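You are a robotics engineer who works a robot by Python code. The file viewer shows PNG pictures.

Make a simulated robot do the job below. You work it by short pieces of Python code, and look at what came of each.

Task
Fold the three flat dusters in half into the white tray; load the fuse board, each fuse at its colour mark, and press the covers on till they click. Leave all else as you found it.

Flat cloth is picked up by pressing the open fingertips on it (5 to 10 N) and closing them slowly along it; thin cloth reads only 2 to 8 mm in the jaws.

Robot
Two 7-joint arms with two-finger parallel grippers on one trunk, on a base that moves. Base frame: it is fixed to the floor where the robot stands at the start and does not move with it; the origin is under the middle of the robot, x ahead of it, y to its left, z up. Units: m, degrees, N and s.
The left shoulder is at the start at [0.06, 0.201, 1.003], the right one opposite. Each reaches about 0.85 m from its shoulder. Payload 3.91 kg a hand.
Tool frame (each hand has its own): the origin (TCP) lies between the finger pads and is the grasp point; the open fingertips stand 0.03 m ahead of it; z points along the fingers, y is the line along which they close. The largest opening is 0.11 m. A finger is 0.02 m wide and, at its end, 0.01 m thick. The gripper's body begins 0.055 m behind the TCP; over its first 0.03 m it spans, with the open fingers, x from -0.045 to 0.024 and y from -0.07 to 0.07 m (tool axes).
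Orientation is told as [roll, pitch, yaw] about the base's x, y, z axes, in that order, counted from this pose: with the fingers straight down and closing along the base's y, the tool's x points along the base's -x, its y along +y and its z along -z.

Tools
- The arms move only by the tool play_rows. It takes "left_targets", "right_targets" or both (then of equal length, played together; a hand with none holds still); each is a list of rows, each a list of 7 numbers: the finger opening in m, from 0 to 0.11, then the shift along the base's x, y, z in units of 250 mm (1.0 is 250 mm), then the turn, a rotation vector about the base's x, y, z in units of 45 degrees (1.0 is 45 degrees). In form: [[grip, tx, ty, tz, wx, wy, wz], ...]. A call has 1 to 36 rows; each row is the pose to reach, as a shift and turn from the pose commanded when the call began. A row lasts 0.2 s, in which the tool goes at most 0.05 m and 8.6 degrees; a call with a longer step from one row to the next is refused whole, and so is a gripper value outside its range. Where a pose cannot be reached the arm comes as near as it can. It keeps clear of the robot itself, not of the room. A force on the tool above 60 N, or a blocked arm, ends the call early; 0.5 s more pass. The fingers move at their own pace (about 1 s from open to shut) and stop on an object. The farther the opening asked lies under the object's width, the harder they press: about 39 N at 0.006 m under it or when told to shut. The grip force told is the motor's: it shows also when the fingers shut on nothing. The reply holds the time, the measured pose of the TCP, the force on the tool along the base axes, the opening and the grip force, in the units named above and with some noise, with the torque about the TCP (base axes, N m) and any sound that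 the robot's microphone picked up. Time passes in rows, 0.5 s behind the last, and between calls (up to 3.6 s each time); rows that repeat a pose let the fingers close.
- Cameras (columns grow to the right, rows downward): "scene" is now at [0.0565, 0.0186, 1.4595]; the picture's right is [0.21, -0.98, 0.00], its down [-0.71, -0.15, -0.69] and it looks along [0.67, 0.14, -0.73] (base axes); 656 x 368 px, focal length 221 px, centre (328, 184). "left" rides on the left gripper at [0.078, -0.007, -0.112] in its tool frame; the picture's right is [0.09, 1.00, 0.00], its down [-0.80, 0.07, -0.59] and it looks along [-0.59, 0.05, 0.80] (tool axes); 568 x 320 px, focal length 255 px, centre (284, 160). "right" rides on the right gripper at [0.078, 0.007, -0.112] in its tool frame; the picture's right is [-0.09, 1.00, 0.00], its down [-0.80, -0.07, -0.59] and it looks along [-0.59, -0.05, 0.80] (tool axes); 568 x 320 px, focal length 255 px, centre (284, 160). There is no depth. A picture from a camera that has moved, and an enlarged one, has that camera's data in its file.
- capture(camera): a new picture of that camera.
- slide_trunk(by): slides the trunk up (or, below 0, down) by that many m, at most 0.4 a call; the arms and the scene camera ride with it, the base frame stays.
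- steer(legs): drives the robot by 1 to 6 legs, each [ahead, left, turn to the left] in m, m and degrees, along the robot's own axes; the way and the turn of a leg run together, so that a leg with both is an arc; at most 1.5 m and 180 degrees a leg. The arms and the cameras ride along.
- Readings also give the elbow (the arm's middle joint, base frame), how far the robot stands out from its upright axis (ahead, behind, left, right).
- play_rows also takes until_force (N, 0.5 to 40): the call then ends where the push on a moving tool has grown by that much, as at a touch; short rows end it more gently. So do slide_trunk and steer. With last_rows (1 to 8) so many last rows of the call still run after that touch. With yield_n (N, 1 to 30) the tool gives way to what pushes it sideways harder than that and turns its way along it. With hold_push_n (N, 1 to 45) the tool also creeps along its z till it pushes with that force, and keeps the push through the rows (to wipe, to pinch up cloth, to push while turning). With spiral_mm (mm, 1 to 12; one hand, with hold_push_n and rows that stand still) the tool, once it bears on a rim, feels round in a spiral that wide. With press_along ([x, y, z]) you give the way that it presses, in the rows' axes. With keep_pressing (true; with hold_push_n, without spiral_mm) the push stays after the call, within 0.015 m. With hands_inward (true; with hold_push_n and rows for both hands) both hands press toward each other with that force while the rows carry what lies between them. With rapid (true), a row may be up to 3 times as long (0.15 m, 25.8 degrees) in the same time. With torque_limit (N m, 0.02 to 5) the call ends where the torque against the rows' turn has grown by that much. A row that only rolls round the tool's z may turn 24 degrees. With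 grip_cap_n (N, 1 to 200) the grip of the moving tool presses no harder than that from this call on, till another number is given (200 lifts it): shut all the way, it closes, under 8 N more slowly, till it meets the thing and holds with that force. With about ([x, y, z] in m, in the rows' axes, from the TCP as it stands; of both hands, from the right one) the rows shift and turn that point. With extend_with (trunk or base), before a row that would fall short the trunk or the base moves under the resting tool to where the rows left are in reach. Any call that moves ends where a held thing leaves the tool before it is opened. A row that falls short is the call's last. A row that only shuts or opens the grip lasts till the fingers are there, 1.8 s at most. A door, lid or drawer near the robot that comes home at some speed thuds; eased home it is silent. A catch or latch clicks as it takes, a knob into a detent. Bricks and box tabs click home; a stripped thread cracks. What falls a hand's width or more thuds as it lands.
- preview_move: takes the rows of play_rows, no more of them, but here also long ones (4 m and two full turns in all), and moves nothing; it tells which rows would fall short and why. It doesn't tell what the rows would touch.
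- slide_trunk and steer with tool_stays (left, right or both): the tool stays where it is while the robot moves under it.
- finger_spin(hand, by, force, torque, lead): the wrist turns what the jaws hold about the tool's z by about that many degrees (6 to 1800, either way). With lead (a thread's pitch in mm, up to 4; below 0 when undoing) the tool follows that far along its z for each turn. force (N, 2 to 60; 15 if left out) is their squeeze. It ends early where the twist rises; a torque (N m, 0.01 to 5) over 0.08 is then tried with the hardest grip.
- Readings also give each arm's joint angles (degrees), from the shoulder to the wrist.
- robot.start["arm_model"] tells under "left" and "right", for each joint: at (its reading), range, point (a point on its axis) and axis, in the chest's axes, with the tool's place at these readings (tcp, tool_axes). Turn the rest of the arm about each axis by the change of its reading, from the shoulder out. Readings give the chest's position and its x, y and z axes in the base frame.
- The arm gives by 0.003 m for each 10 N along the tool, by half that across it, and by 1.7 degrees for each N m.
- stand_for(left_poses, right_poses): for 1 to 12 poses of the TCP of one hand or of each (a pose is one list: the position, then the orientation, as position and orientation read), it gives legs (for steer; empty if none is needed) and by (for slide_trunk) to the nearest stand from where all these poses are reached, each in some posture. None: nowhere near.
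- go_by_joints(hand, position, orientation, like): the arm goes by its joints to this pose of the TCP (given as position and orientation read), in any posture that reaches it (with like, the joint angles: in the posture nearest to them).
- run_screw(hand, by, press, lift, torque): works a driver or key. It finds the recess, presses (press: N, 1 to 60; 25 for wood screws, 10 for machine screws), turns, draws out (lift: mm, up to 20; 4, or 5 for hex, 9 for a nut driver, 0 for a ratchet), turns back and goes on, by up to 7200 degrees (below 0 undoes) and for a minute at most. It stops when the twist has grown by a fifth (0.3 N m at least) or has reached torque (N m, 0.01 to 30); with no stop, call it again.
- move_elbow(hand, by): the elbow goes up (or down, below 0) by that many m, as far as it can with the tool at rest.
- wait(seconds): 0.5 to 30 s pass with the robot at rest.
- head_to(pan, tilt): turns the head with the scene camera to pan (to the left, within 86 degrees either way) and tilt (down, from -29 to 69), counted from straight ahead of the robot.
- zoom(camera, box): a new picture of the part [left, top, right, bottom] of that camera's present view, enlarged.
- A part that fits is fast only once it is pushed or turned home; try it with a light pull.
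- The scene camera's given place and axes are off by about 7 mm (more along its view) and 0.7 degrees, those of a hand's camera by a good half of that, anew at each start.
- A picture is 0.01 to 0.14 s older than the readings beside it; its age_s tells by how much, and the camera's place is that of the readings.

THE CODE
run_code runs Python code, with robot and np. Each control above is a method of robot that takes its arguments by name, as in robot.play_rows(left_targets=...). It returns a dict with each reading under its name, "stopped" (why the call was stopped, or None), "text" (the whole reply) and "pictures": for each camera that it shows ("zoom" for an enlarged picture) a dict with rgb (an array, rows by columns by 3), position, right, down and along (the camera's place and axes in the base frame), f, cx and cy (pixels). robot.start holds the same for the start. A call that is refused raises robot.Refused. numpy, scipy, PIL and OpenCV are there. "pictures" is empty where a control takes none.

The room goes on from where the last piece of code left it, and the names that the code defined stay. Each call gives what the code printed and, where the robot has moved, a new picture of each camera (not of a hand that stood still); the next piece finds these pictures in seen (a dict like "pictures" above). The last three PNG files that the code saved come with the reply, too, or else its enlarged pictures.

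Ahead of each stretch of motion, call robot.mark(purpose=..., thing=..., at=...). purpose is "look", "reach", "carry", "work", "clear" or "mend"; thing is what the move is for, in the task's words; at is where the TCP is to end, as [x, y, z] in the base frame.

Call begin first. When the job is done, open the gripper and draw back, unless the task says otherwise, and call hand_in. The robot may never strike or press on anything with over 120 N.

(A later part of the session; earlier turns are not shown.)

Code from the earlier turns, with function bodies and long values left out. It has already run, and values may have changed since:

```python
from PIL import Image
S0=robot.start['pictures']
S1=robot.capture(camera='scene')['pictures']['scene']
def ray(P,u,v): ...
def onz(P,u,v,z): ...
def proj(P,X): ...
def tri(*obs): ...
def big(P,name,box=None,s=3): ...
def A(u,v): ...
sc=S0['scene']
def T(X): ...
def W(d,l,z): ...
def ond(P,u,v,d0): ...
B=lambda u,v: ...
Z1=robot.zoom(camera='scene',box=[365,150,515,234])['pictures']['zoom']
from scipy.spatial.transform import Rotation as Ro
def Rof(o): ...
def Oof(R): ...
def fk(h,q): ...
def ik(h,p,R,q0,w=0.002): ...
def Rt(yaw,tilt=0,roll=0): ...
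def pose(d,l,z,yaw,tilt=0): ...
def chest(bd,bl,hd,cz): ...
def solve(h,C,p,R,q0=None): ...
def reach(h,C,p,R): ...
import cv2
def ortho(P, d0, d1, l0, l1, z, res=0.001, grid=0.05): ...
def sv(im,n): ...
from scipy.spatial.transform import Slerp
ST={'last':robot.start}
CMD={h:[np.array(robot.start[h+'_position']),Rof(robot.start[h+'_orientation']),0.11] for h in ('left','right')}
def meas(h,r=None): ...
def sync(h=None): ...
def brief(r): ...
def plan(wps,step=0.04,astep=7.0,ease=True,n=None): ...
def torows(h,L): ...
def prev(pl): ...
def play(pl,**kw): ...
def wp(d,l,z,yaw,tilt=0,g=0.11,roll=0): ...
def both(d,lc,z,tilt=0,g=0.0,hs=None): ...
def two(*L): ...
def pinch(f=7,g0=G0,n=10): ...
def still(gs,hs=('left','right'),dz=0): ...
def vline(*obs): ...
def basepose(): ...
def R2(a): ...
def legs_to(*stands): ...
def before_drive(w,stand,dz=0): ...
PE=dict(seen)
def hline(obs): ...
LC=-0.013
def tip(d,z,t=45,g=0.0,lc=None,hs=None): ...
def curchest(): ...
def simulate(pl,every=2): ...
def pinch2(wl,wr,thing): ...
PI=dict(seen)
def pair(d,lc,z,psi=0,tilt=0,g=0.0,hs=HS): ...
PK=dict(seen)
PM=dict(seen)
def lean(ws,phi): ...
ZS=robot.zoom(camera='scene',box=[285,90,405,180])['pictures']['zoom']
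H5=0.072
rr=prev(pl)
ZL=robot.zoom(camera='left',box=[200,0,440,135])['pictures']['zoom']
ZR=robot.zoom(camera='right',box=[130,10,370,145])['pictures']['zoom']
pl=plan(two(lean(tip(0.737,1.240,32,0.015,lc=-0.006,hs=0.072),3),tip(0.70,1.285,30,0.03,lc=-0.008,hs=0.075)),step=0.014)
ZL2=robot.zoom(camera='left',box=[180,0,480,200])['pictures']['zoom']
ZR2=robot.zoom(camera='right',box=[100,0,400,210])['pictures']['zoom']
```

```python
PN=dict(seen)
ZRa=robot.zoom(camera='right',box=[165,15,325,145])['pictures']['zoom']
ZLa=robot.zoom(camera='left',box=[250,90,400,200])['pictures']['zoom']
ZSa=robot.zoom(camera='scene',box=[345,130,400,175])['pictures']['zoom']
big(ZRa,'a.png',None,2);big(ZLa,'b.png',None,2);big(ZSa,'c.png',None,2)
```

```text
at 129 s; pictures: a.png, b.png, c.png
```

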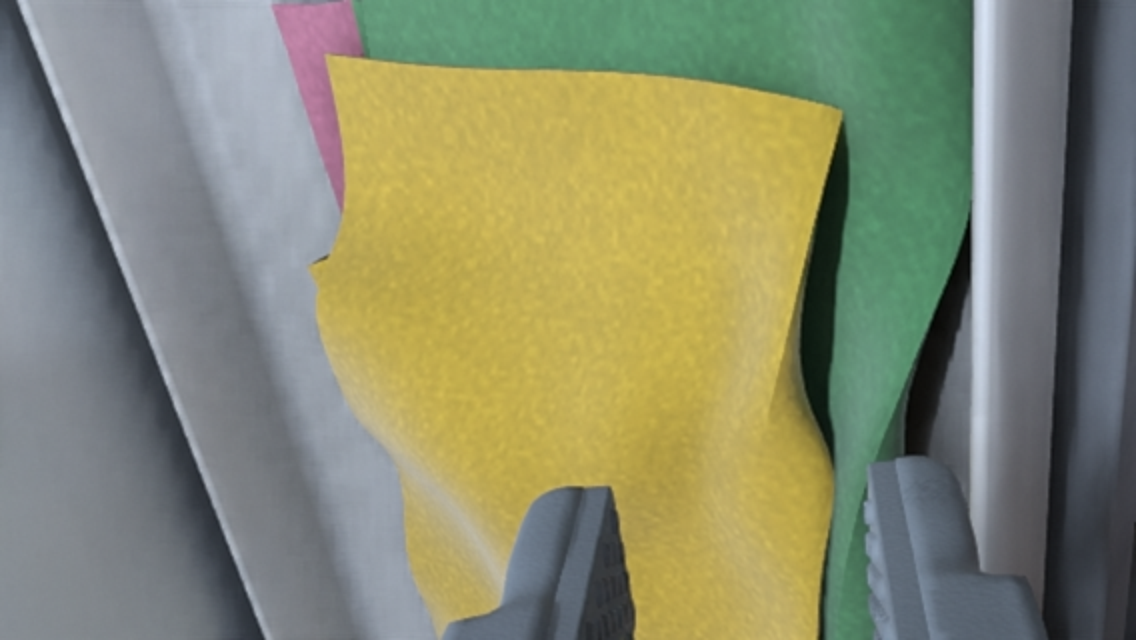

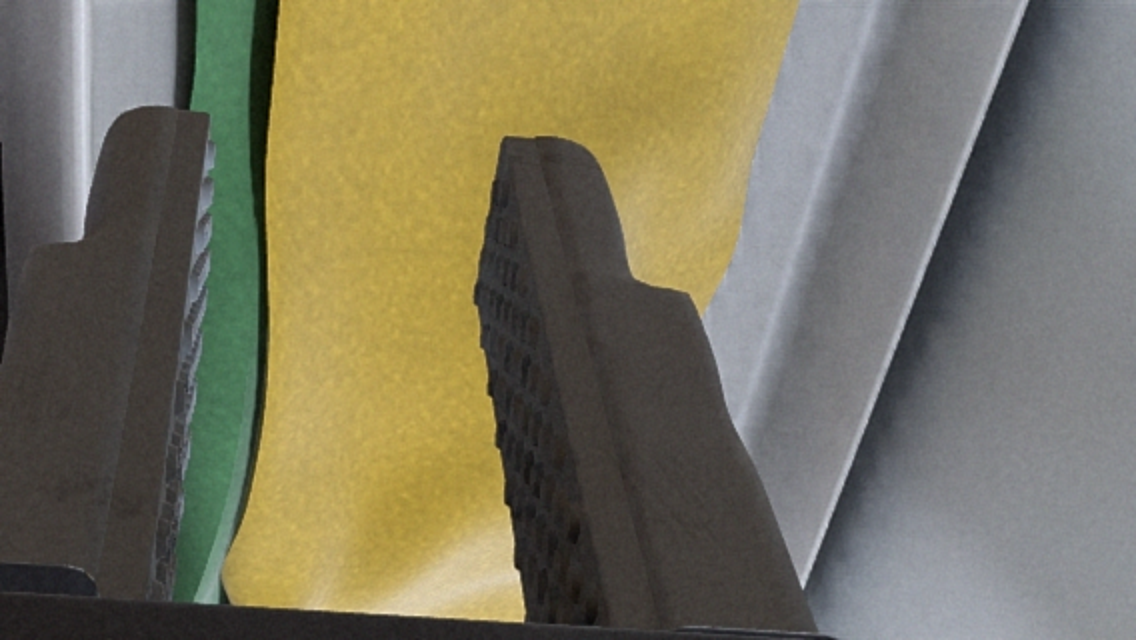

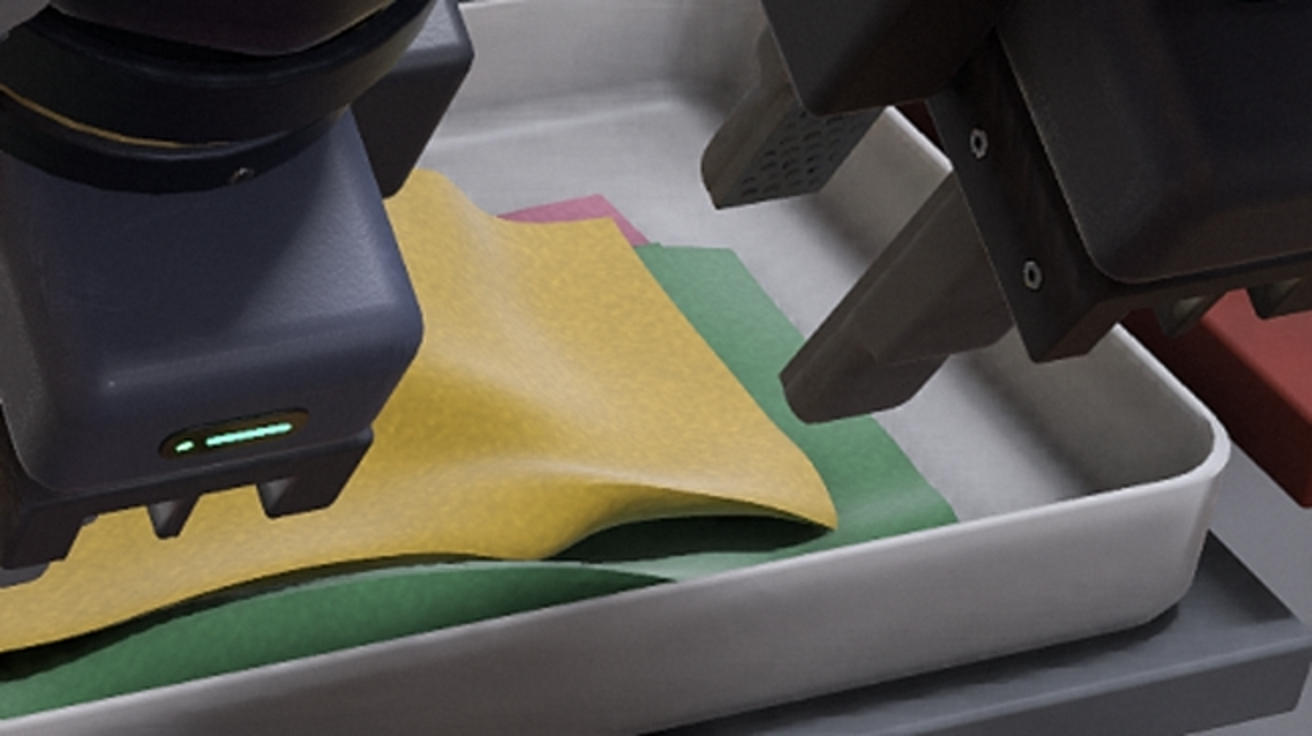

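```python
X,e=tri((ZR,176,185),(ZRa,311/2,265/2)); print('lower corner',T(X),e)
X,e=tri((ZR,194,64),(ZRa,326/2,54/2)); print('top corner',T(X),e)
X,e=tri((ZSa,611/2,218/2),(ZRa,326/2,54/2)); print('top corner',T(X),e)
robot.mark(purpose='mend',thing='yellow duster',at=list(W(0.84,-0.075,1.23)))
def tipw(d,l,z,t,yaw=90,g=0.0): return wp(d-0.03*np.sin(np.radians(t)),l,z+0.03*np.cos(np.radians(t)),yaw,t,g)
pl=plan({'left':[wp(0.63,0.09,1.325,-90,28,0.03),wp(0.58,0.12,1.31,-90,26,0.03)],'right':[tipw(0.78,-0.075,1.29,32),tipw(0.862,-0.07,1.262,33)]},step=0.025)
rr=prev(pl)
assert 'every row' in rr['text']
r=play(pl)
ZRb=robot.zoom(camera='right',box=[190,20,430,200])['pictures']['zoom']
ZSb=robot.zoom(camera='scene',box=[320,110,410,180])['pictures']['zoom']
big(ZRb,'a.png',None,2);sv(ZSb['rgb'],'b.png')
```

```text
lower corner [ 0.8372 -0.0922  1.23  ] [array([-0.1,  2.1]), array([-0.1, -1.8])]
top corner [ 0.8316 -0.128   1.2167] [array([-0.7,  1.8]), array([ 0.5, -1.6])]
top corner [ 0.8495 -0.1246  1.2004] [array([-0.3, -1. ]), array([ 1. , -0.4])]
8 rows: every row is in reach
t 131.0 stopped None base [0.2259, 0.2143, -18.4] chestz 1.1417
  left T [0.579  0.1204 1.3098] ori [26.3, 0.1, -95.3] F [-0.1, 0.0, 0.2] M [-0.01, 0.0, 0.0] w 0.0289 0.1 q [-33.8, 24.4, 32.6, 81.2, -46.9, 91.7, -11.9] elb [0.4318 0.4263 1.458 ]
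  right T [ 0.8452 -0.0693  1.287 ] ori [-33.0, 0.0, 84.9] F [-0.4, -1.0, 0.4] M [0.12, -0.03, 0.08] w 0.0 30.4 q [-11.1, 41.6, 7.0, 41.3, -24.1, 69.1, -90.7] elb [ 0.4259 -0.0663  1.394 ]
  >> left joints allow a turn about the tool's z of: [170.0, -190.0] | right joints allow a turn about the tool's z of: [280.0, -80.0]
at 131 s; pictures: scene, right, left, a.png, b.png
```

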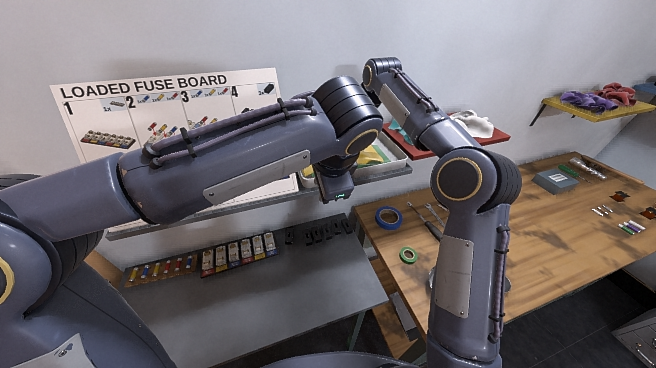

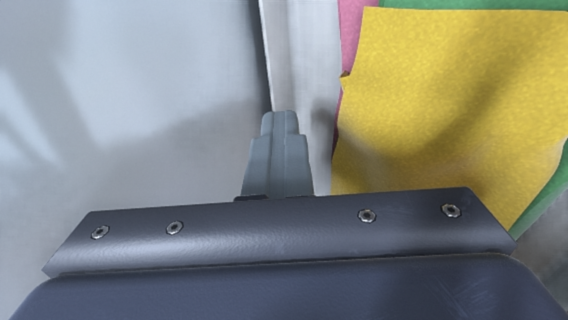

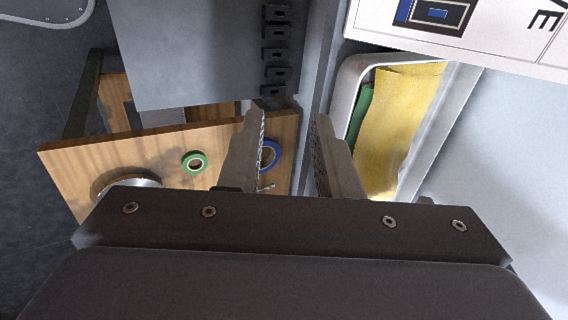

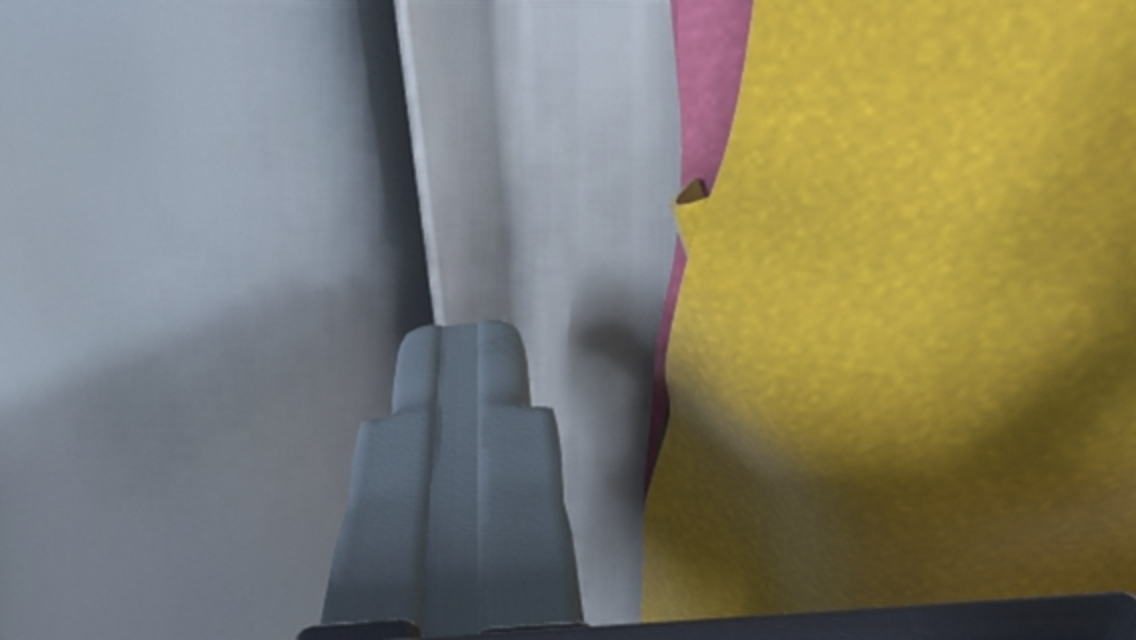

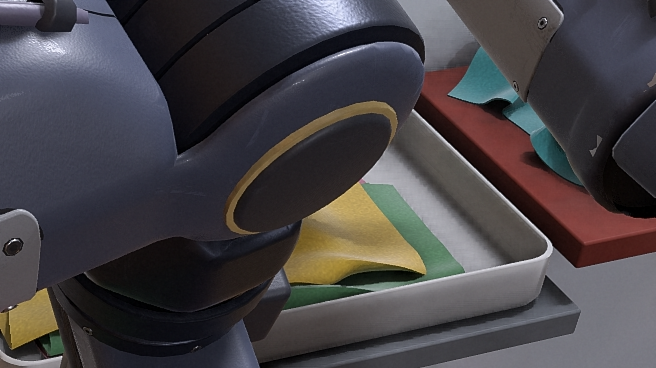

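```python
PO=dict(seen)
X,e=tri((ZRb,673/2,203/2),(ZRa,311/2,265/2)); print('nose',T(X),e)
X,e=tri((PO['right'],364,6),(ZRa,326/2,54/2)); print('top corner',T(X),e)
ZRc=robot.zoom(camera='right',box=[315,50,385,110])['pictures']['zoom']
ZRd=robot.zoom(camera='right',box=[310,0,568,200])['pictures']['zoom']
sv(ZRc['rgb'],'a.png');big(ZRd,'b.png',None,2)
ZLc=robot.zoom(camera='left',box=[330,50,480,205])['pictures']['zoom'];big(ZLc,'c.png',None,2)
```

```text
nose [ 0.8415 -0.0908  1.2265] [array([-0.2,  1.9]), array([-0.1, -1.7])]
top corner [ 0.8334 -0.1278  1.2155] [array([-0.1,  1.3]), array([-0.5, -1.8])]
at 131 s; pictures: a.png, b.png, c.png
```

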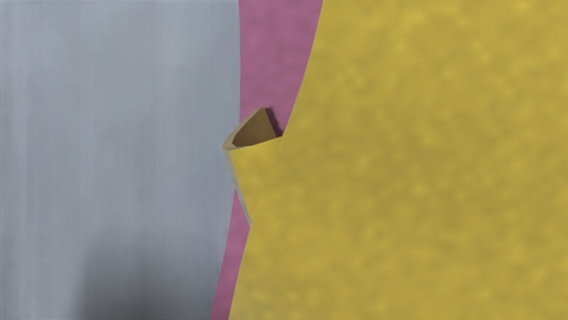

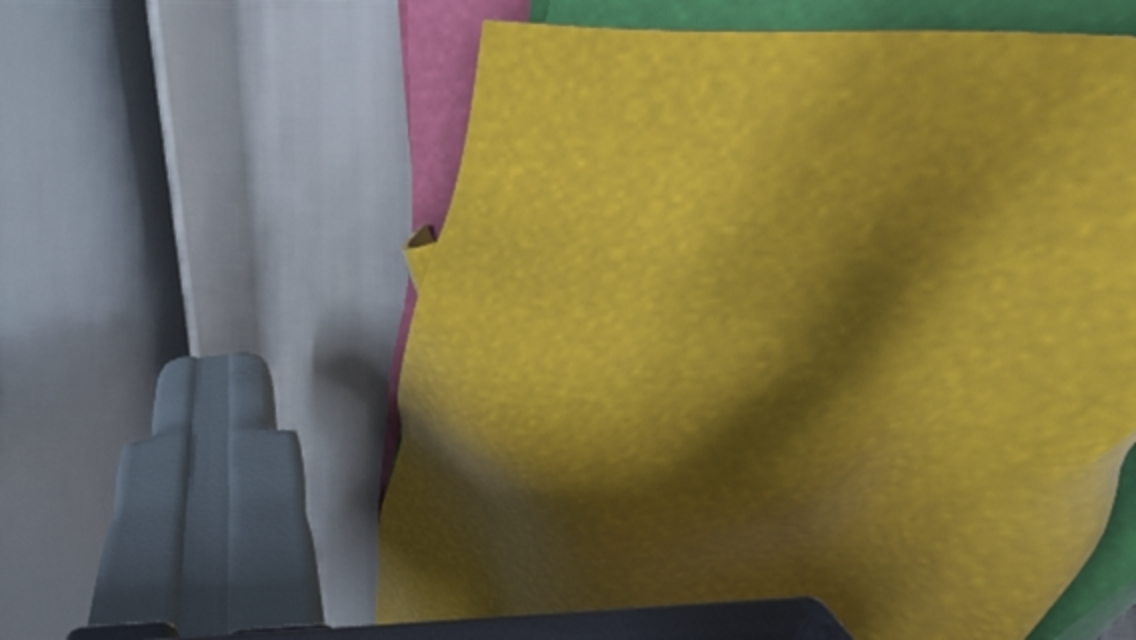

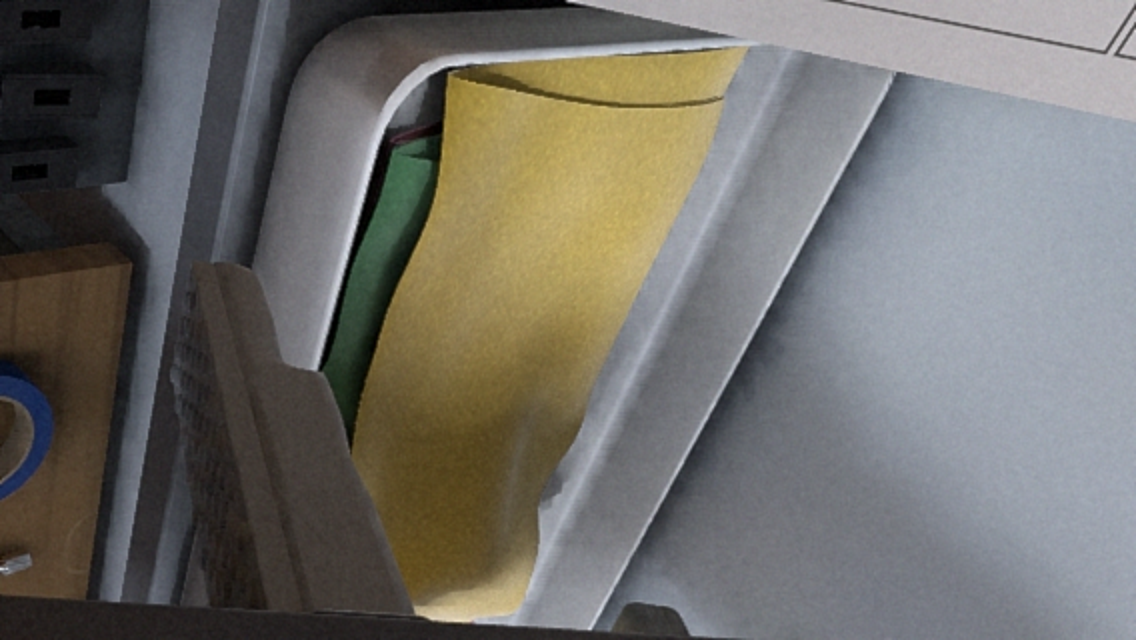

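```python
print('foot',T(onz(ZRc,268,107,1.207)))
a=robot.zoom(camera='scene',box=[515,80,625,142])['pictures']['zoom']; sv(a['rgb'],'a.png')
im=np.vstack([np.array(Image.fromarray(sc['rgb'][60:125,240:620]).resize((1140,195),Image.BICUBIC)),np.array(Image.fromarray(S1['rgb'][180:245,270:650]).resize((1140,195),Image.BICUBIC))]); sv(im,'b.png')
for d in (0.9,0.87,0.8):
    print(d,T(ond(sc,268,85,d)),T(ond(sc,266,78,d)),T(ond(S1,297,193,d)),T(ond(sc,441,108,d)),T(ond(Z1,431,327,d)))
```

```text
foot [ 0.8442 -0.0896  1.207 ]
0.9 [0.9    0.5551 1.0568] [0.9    0.5582 1.0856] [0.9    0.5591 1.0565] [ 0.9    -0.148   1.0603] [ 0.9    -0.1444  1.0553]
0.87 [0.87   0.5362 1.0711] [0.87   0.5392 1.0989] [0.87   0.5403 1.0724] [ 0.87   -0.1419  1.0744] [ 0.87   -0.1378  1.0713]
0.8 [0.8    0.4922 1.1044] [0.8    0.4949 1.1298] [0.8    0.4967 1.1096] [ 0.8    -0.1277  1.1075] [ 0.8    -0.1225  1.1086]
at 131 s; pictures: a.png, b.png
```

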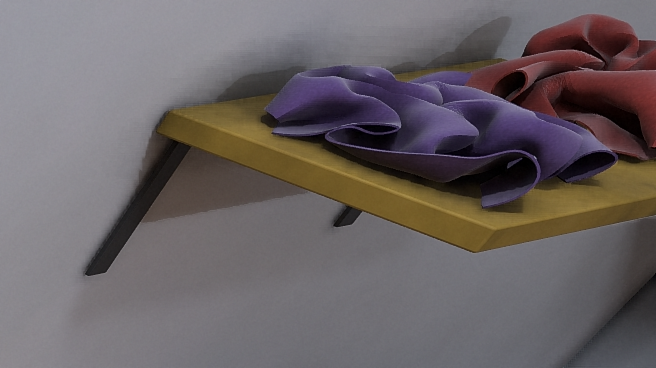

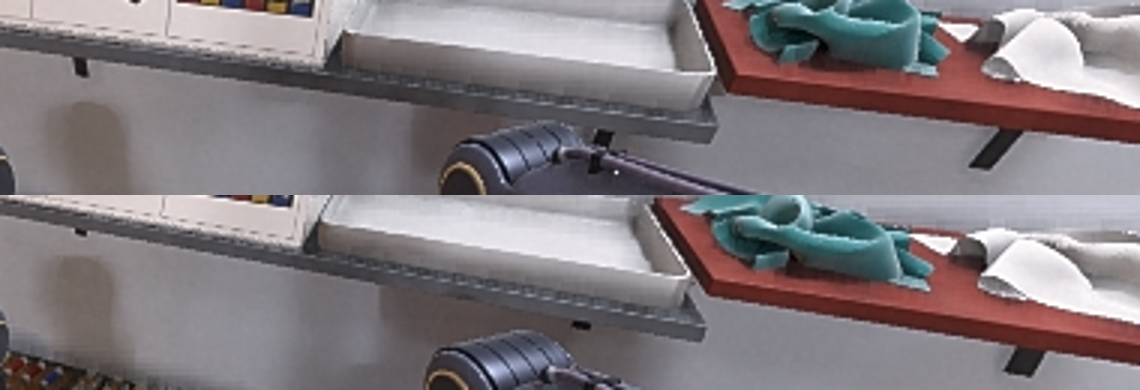

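```python
X,e=tri((PM['left'],41,183),(PM['right'],545,160)); 
c=np.array([0.2322,0.2256,1.1418]); hh=np.radians(19.8); print('LED rel',R2(-hh)@(X-c)[:2],X[2]-c[2],e)
X,e=tri((PM['left'],76,47),(PM['right'],482,44)); print('column?',R2(-hh)@(X-c)[:2],X[2],e)
tg={'left':[(0.84,0.765,0.85),(0.84,0.60,0.90),(0.835,0.525,0.85),(0.835,0.285,0.85),(0.835,0.285,0.90)],'right':[(0.82,-0.045,0.845),(0.82,0.2,0.90),(0.835,0.285,0.86),(0.835,0.525,0.86),(0.835,0.525,0.90)]}
for st,cz in [((0.27,0.33,0),0.84),((0.27,0.33,0),0.76),((0.29,0.35,3),0.80)]:
    C=chest(*st,cz); print(st,cz)
    for h in tg:
        for t in tg[h]:
            w=wp(*t,0,12)
            q,e,ea,pts=solve(h,C,w[0],w[1],np.array([0,30,0,70,-25,70,0.]))
            E,Wr=T(pts[3]),T(pts[5]); zs=np.interp(0.68,[E[0],Wr[0]],[E[2],Wr[2]])
            print('  ',h,t,q.round(0),round(e,4),'elb',E.round(2),'z@shelf',round(zs,3))
Lp=[pose(*t,0,12) for t in tg['left']];Rp=[pose(*t,0,12) for t in tg['right']]
print(robot.stand_for(left_poses=Lp,right_poses=Rp)['text'],robot.stand_for(left_poses=Lp)['text'],robot.stand_for(right_poses=Rp)['text'])
```

```text
LED rel [0.1737 0.059 ] -0.20776701314799717 [array([-1.2,  0.4]), array([-1.3, -0.4])]
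column? [0.0406 0.0385] 0.547894406114312 [array([ 5. , -0.1]), array([4.8, 0.5])]
(0.27, 0.33, 0) 0.84
   left (0.84, 0.765, 0.85) [ 18.  32.   1.  59. -16.  71. -17.] 0.0 elb [0.5  0.68 1.09] z@shelf 1.066
   left (0.84, 0.6, 0.9) [ -2.  28.   1.  67. -22.  74.   5.] 0.0 elb [0.49 0.63 1.12] z@shelf 1.109
   left (0.835, 0.525, 0.85) [ -9.  31.   1.  77. -24.  65.  16.] 0.0 elb [0.5  0.6  1.12] z@shelf 1.078
   left (0.835, 0.285, 0.85) [-33.  50.   1.  59. -25.  73.  39.] 0.0 elb [0.55 0.47 1.09] z@shelf 1.069
   left (0.835, 0.285, 0.9) [-34.  50.   1.  51. -24.  81.  37.] 0.0 elb [0.54 0.47 1.1 ] z@shelf 1.098
   right (0.82, -0.045, 0.845) [ 11.  27.  -0.  73. -18.  65.  -8.] 0.0 elb [ 0.48 -0.    1.11] z@shelf 1.068
   right (0.82, 0.2, 0.9) [-18.  31.   3.  73. -25.  73.  24.] 0.0 elb [0.49 0.08 1.13] z@shelf 1.111
   right (0.835, 0.285, 0.86) [-25.  41.   1.  69. -25.  70.  32.] 0.0 elb [0.53 0.13 1.11] z@shelf 1.083
   right (0.835, 0.525, 0.86) [-44.  81.   1.   5. -24.  98.  40.] 0.0 elb [0.57 0.33 0.97] z@shelf 1.014
   right (0.835, 0.525, 0.9) [-45.  80.   3.   2. -26. 100.  38.] 0.0028 elb [0.56 0.33 0.98] z@shelf 1.042
(0.27, 0.33, 0) 0.76
   left (0.84, 0.765, 0.85) [ 15.  32.   1.  46. -17.  85. -17.] 0.0 elb [0.5  0.67 1.01] z@shelf 1.036
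   left (0.84, 0.6, 0.9) [ -5.  29.   2.  52. -22.  89.   3.] 0.0 elb [0.49 0.62 1.04] z@shelf 1.079
   left (0.835, 0.525, 0.85) [-11.  29.   2.  65. -23.  79.  14.] 0.0 elb [0.49 0.6  1.05] z@shelf 1.05
   left (0.835, 0.285, 0.85) [-35.  50.   1.  45. -24.  87.  35.] 0.0 elb [0.54 0.47 1.02] z@shelf 1.035
   left (0.835, 0.285, 0.9) [-36.  53.   1.  31. -24.  97.  32.] 0.0 elb [0.54 0.45 1.01] z@shelf 1.058
   right (0.82, -0.045, 0.845) [  8.  25.   0.  61. -18.  79.  -9.] 0.0 elb [0.47 0.   1.04] z@shelf 1.044
   right (0.82, 0.2, 0.9) [-21.  31.   3.  58. -25.  88.  21.] 0.0 elb [0.49 0.09 1.05] z@shelf 1.085
   right (0.835, 0.285, 0.86) [-27.  40.   2.  56. -25.  84.  29.] 0.0 elb [0.52 0.13 1.04] z@shelf 1.051
   right (0.835, 0.525, 0.86) [-46.  76.   5.   2. -29.  99.  38.] 0.0061 elb [0.56 0.32 0.92] z@shelf 0.995
   right (0.835, 0.525, 0.9) [-47.  73.   7.   2. -31.  98.  38.] 0.0098 elb [0.55 0.32 0.93] z@shelf 1.03
(0.29, 0.35, 3) 0.8
   left (0.84, 0.765, 0.85) [ 12.  30.   1.  59. -18.  76. -14.] 0.0 elb [0.49 0.69 1.07] z@shelf 1.056
   left (0.84, 0.6, 0.9) [ -8.  28.   3.  64. -23.  80.   8.] 0.0 elb [0.49 0.64 1.09] z@shelf 1.096
   left (0.835, 0.525, 0.85) [-15.  30.   3.  74. -25.  71.  19.] 0.0 elb [0.5  0.62 1.09] z@shelf 1.066
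   left (0.835, 0.285, 0.85) [-38.  52.   2.  52. -24.  80.  40.] 0.0 elb [0.55 0.48 1.05] z@shelf 1.052
   left (0.835, 0.285, 0.9) [-40.  53.   2.  42. -24.  89.  37.] 0.0 elb [0.55 0.47 1.05] z@shelf 1.078
   right (0.82, -0.045, 0.845) [ 14.  20.  -3.  73. -16.  70. -13.] 0.0 elb [0.48 0.02 1.09] z@shelf 1.06
   right (0.82, 0.2, 0.9) [-15.  23.   3.  75. -25.  78.  23.] 0.0 elb [0.49 0.08 1.1 ] z@shelf 1.102
   right (0.835, 0.285, 0.86) [-22.  32.   2.  73. -26.  74.  32.] 0.0 elb [0.53 0.13 1.09] z@shelf 1.074
   right (0.835, 0.525, 0.86) [-43.  65.   0.  29. -23.  91.  44.] 0.0 elb [0.57 0.31 1.01] z@shelf 1.033
   right (0.835, 0.525, 0.9) [-44.  70.   0.  12. -24. 103.  40.] 0.0 elb [0.58 0.33 0.99] z@shelf 1.04
legs: [[0.225, 0.15, 0.0]]
by: 0.0 legs: [[0.075, 0.075, 0.0]]
by: 0.0 legs: [[0.225, 0.15, 0.0]]
by: 0.0
at 131 s; pictures: scene
```

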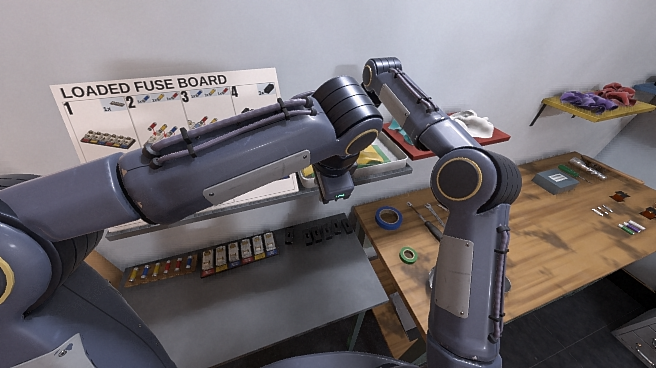

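```python
SC=(0.25,0.365,6); DZ=-0.285
wl=before_drive(wp(0.60,0.57,0.95,0,15,0.028),SC,DZ); wr=before_drive(wp(0.59,0.21,0.95,0,15,0.05),SC,DZ)
print(T(wl[0]),T(wr[0]))
def mid(h,w,f,p): return (p,Slerp([0,1],Ro.from_matrix([CMD[h][1],w[1]]))(f).as_matrix(),w[2])
pl=plan({'left':[mid('left',wl,0.25,W(0.58,0.18,1.29)),mid('left',wl,0.5,W(0.585,0.24,1.27)),wl],'right':[mid('right',wr,0.12,W(0.75,-0.068,1.315)),mid('right',wr,0.4,W(0.62,-0.055,1.31)),wr]},step=0.04)
rr=prev(pl)
assert 'every row' in rr['text']
robot.mark(purpose='reach',thing='red fuse',at=list(W(0.84,0.63,0.85)))
r=play(pl); assert not r['stopped']
ZT=robot.zoom(camera='scene',box=[285,110,425,200])['pictures']['zoom']; sv(ZT['rgb'],'a.png')
```

```text
[0.6032 0.3129 1.235 ] [ 0.4757 -0.0239  1.235 ]
18 rows: every row is in reach
t 135.8 stopped None base [0.2259, 0.2143, -18.4] chestz 1.1417
  left T [0.603  0.3137 1.2349] ori [0.0, -15.0, -24.4] F [-0.2, 0.1, -0.2] M [-0.02, -0.03, 0.0] w 0.0289 0.1 q [-11.0, -3.0, 15.6, 106.8, -23.3, 71.7, 24.3] elb [0.3219 0.5406 1.458 ]
  right T [ 0.4758 -0.0241  1.2355] ori [-0.2, -14.8, -24.3] F [0.0, -0.3, 0.2] M [0.04, -0.01, 0.01] w 0.0499 0.1 q [-20.1, -12.3, 6.8, 113.3, -25.2, 76.2, 35.8] elb [ 0.1248 -0.09    1.444 ]
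  >> left joints allow a turn about the tool's z of: [190.0, -140.0] | right joints allow a turn about the tool's z of: [140.0, -210.0]
at 136 s; pictures: scene, right, left, a.png
```

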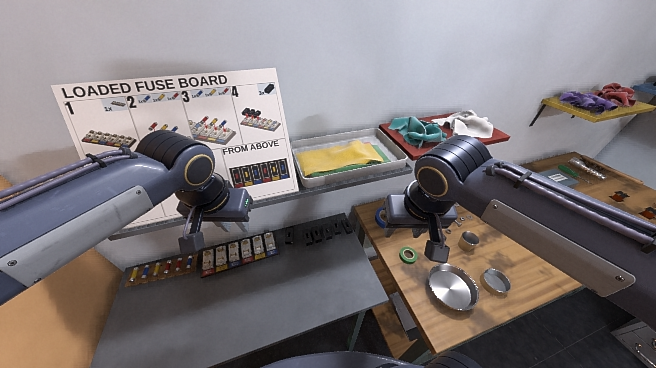

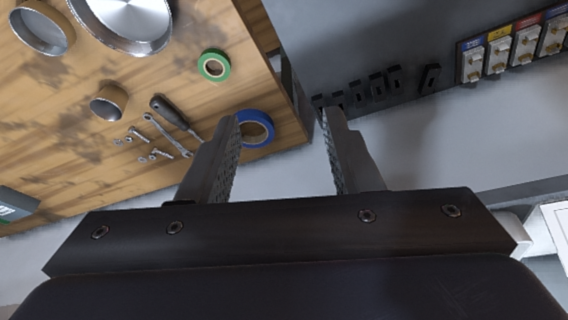

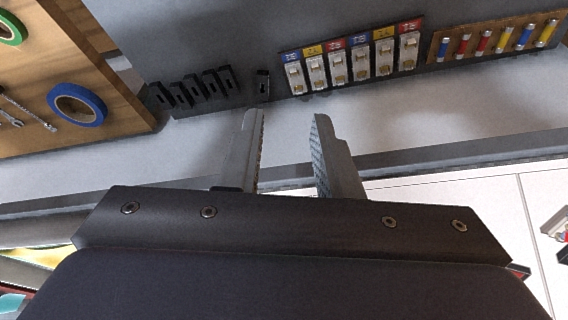

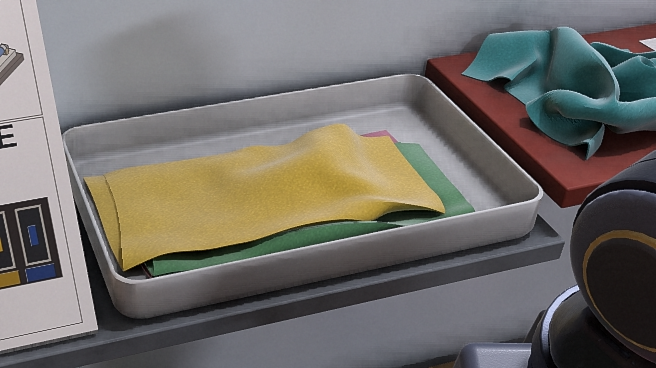

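```python
PP=dict(seen)
r=robot.slide_trunk(by=DZ); brief(r); sync(); assert not r['stopped']
r=robot.steer(legs=legs_to(SC)); brief(r); sync(); assert not r['stopped']
```

```text
t 139.6 stopped None base [0.2259, 0.2143, -18.4] chestz 0.8567
  left T [0.6027 0.3131 0.9504] ori [0.0, -15.0, -24.3] F [-0.2, 0.1, 0.0] M [-0.03, -0.03, 0.0] w 0.0289 0.0 q [-9.8, -2.9, 16.9, 106.7, -23.2, 71.8, 24.4] elb [0.322  0.5397 1.173 ]
  right T [ 0.4751 -0.0238  0.9508] ori [-0.2, -14.8, -24.3] F [0.0, -0.4, 0.3] M [0.06, 0.0, 0.02] w 0.0499 0.2 q [-22.1, -12.4, 5.3, 113.4, -25.5, 76.5, 36.3] elb [ 0.1249 -0.092   1.158 ]
t 141.3 stopped None base [0.2838, 0.3417, 1.0] chestz 0.857
  left T [0.6005 0.5688 0.9496] ori [0.0, -15.0, -5.4] F [-0.1, 0.3, -0.1] M [-0.05, -0.02, -0.01] w 0.0289 0.2 q [-9.8, -2.9, 16.9, 106.9, -23.2, 71.6, 24.4] elb [0.2608 0.6918 1.173 ]
  right T [0.5901 0.2089 0.9503] ori [-0.2, -14.8, -5.3] F [0.1, -0.4, 0.3] M [0.06, 0.02, 0.02] w 0.0499 0.1 q [-22.0, -12.3, 5.2, 113.4, -25.6, 76.3, 36.3] elb [0.2814 0.0309 1.158 ]
at 141 s; pictures: scene, right, left
```

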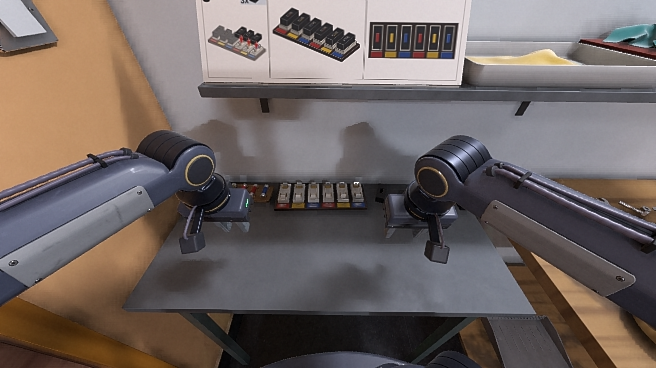

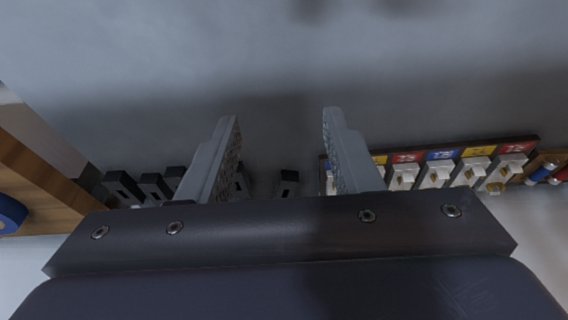

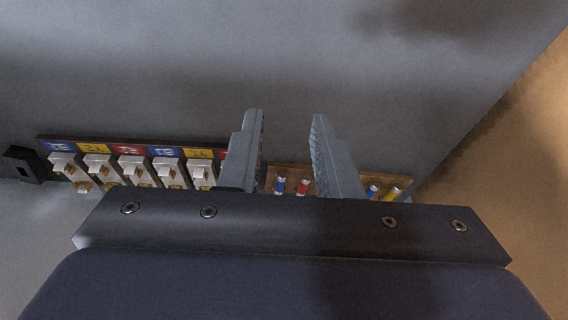

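```python
PQ=dict(seen)
ZB1=robot.zoom(camera='scene',box=[268,165,378,227])['pictures']['zoom']
ZB2=robot.zoom(camera='left',box=[20,110,230,228])['pictures']['zoom']
ZB3=robot.zoom(camera='right',box=[360,110,568,227])['pictures']['zoom']
big(ZB1,'a.png',None,2);big(ZB2,'b.png',None,2);big(ZB3,'c.png',None,2)
```

```text
at 141 s; pictures: a.png, b.png, c.png
```

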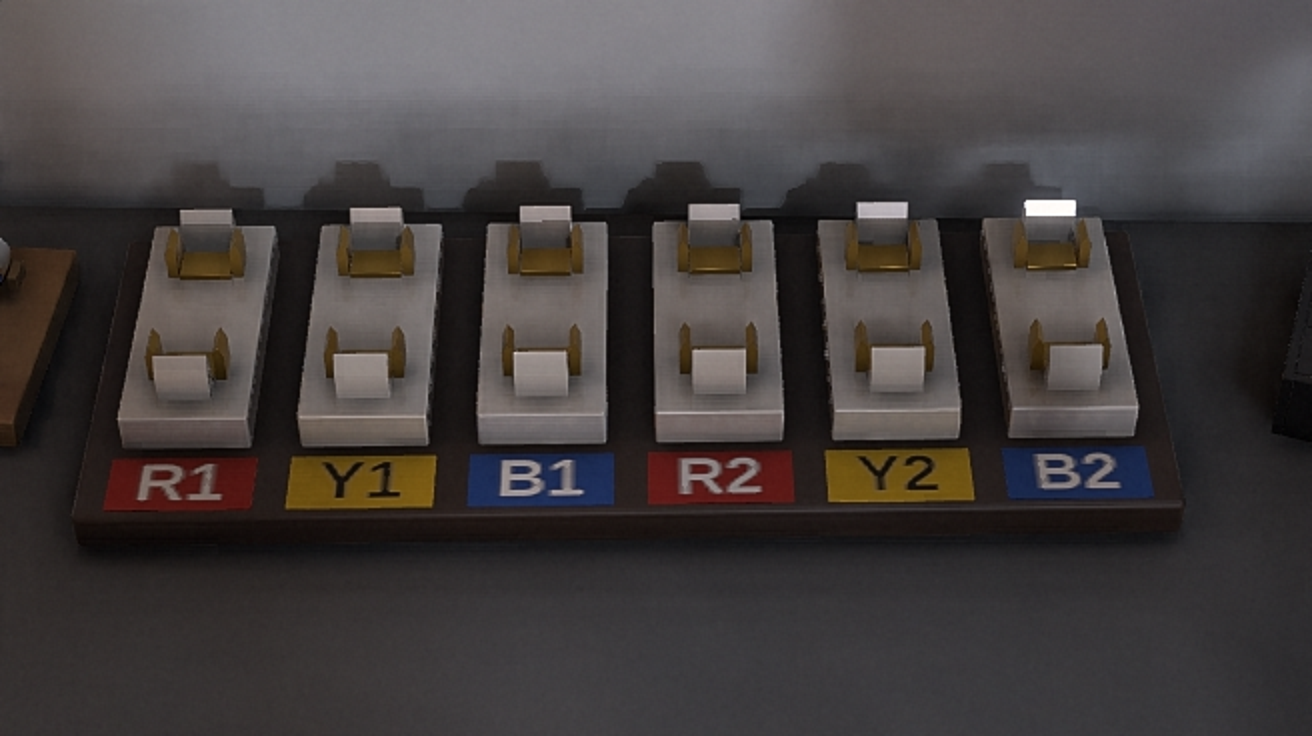

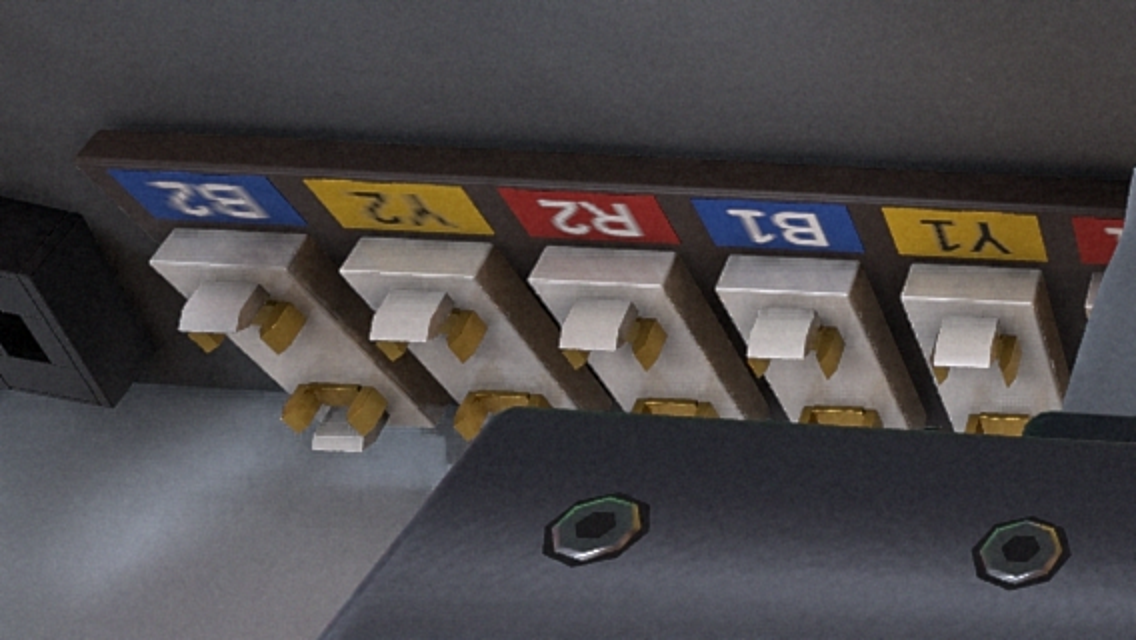

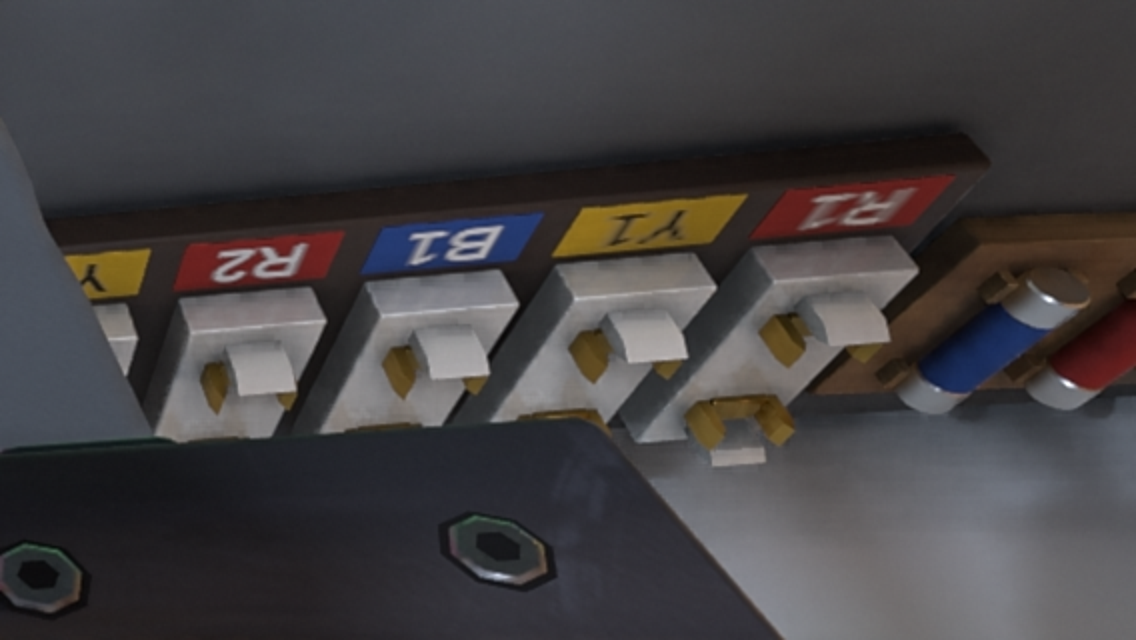

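```python
import glob,os
fs=sorted(glob.glob('*.png')); print(len(fs),fs[:8],fs[-12:])
im=Image.open([f for f in fs if 'left' in f][-1]); print(im.info)
im=Image.open([f for f in fs if 'zoom' in f][-1]); print(im.info)
```

```text
3 ['a.png', 'b.png', 'c.png'] ['a.png', 'b.png', 'c.png']
Traceback (most recent call last):
  File "code71", line 4, in <module>
    im=Image.open([f for f in fs if 'left' in f][-1]); print(im.info)
                  ~~~~~~~~~~~~~~~~~~~~~~~~~~~~~~^^^^
IndexError: list index out of range
at 141 s; pictures: none, as the robot has not moved
```

```python
views={'left':dict(PI=PI['left'],PP=PP['left'],PQ=PQ['left'],ZB2=ZB2,PM=PM['left'],PK=PK['left']),'right':dict(PI=PI['right'],PP=PP['right'],PQ=PQ['right'],ZB3=ZB3,S0=S0['right'],PE=PE['right'])}
for h,n in (('left','a.png'),('right','b.png')):
    ims=[]
    for k,P in views[h].items():
        im=ortho(P,0.76,0.84,0.23,0.58,0.812,0.0005,0.02); cv2.putText(im,k,(300,14),0,0.5,(255,255,255),1); ims.append(im)
    sv(np.vstack(ims),n)
X,e=tri((ZB2,694/2,199/2),(ZB3,379/2,228/2)); print(T(X),e)
X,e=tri((ZB2,848/2,206/2),(ZB3,543/2,213/2)); print(T(X),e)
```

```text
[0.7691 0.3964 0.8137] [array([-0.1,  1.1]), array([-0.1, -1.2])]
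[0.7667 0.4349 0.8144] [array([-0.1,  1.1]), array([-0. , -1.2])]
at 141 s; pictures: a.png, b.png
```

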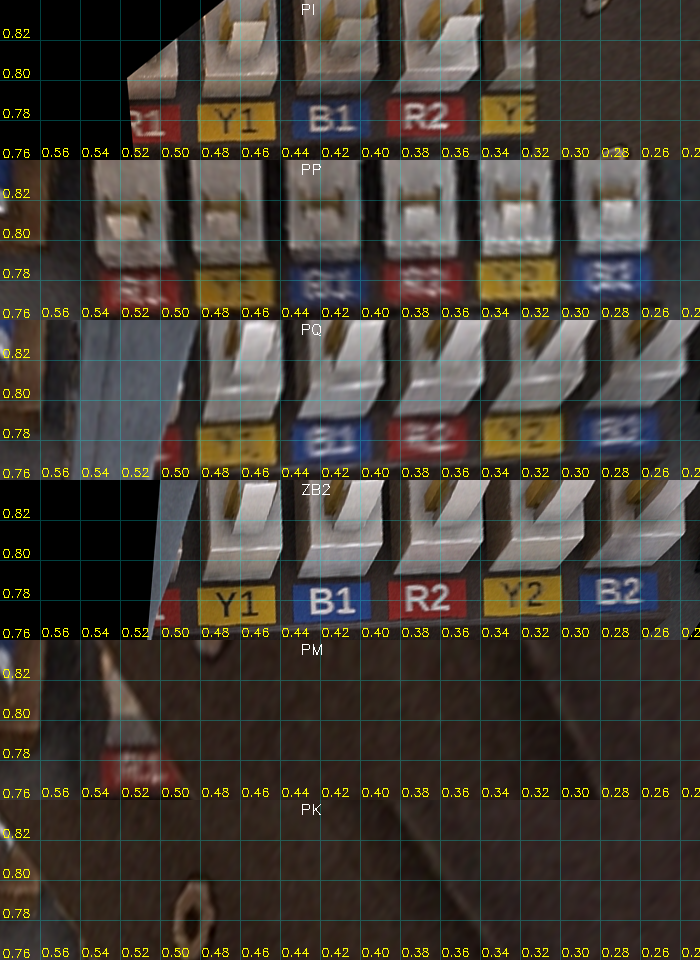

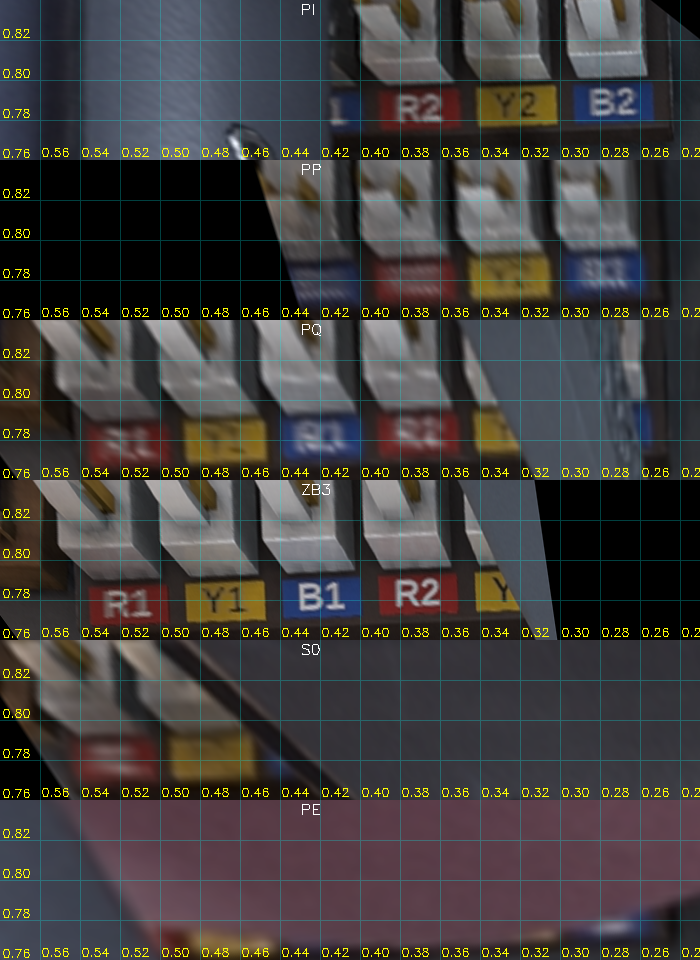

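```python
TL=12
def clearance(pl):
    C=curchest(); worst=9
    for h,L in pl.items():
        q=np.array(ST['last'][h+'_joint angles'],float)
        for p,R,g in L:
            q,e,ea,pts=solve(h,C,p,R,q); E,Wr=T(pts[3]),T(pts[5])
            for s in np.linspace(0,1,12):
                X=E+(Wr-E)*s; rad=0.068-0.02*s
                dist=np.hypot(max(0,0.68-X[0]),max(0,1.172-X[2]))-rad
                worst=min(worst,dist)
    return round(worst,3)
pl=plan({'left':[wp(0.68,0.585,0.905,0,13,0.028),wp(0.795,0.612,0.888,0,TL,0.028)]},step=0.035)
rr=prev(pl); print(clearance(pl))
assert 'every row' in rr['text']
r=play(pl)
V1=robot.capture(camera='left')['pictures']['left']
V1a=robot.zoom(camera='left',box=[200,70,430,200])['pictures']['zoom']
V1b=robot.zoom(camera='left',box=[0,20,284,200])['pictures']['zoom']
V1c=robot.zoom(camera='left',box=[320,70,568,210])['pictures']['zoom']
big(V1a,'a.png',None,2);big(V1b,'b.png',None,2);big(V1c,'c.png',None,2)
```

```text
8 rows: every row is in reach
0.018
t 143.3 stopped None base [0.2839, 0.3418, 1.0] chestz 0.857
  left T [0.7958 0.6119 0.8876] ori [-0.3, -12.0, -5.4] F [-0.4, 0.1, -0.2] M [-0.02, -0.07, 0.0] w 0.0289 0.1 q [-4.2, 30.4, 10.9, 74.5, -27.8, 69.7, 13.4] elb [0.4505 0.6821 1.135 ]
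  right T [0.5903 0.2088 0.9501] ori [-0.2, -14.8, -5.3] F [0.2, -0.5, 0.3] M [0.07, 0.04, 0.02] w 0.0499 0.1 q [-22.1, -12.4, 5.3, 113.5, -25.6, 76.3, 36.3] elb [0.2805 0.0298 1.158 ]
  >> left joints allow a turn about the tool's z of: [200.0, -170.0]
at 143 s; pictures: scene, left, a.png, b.png, c.png
```

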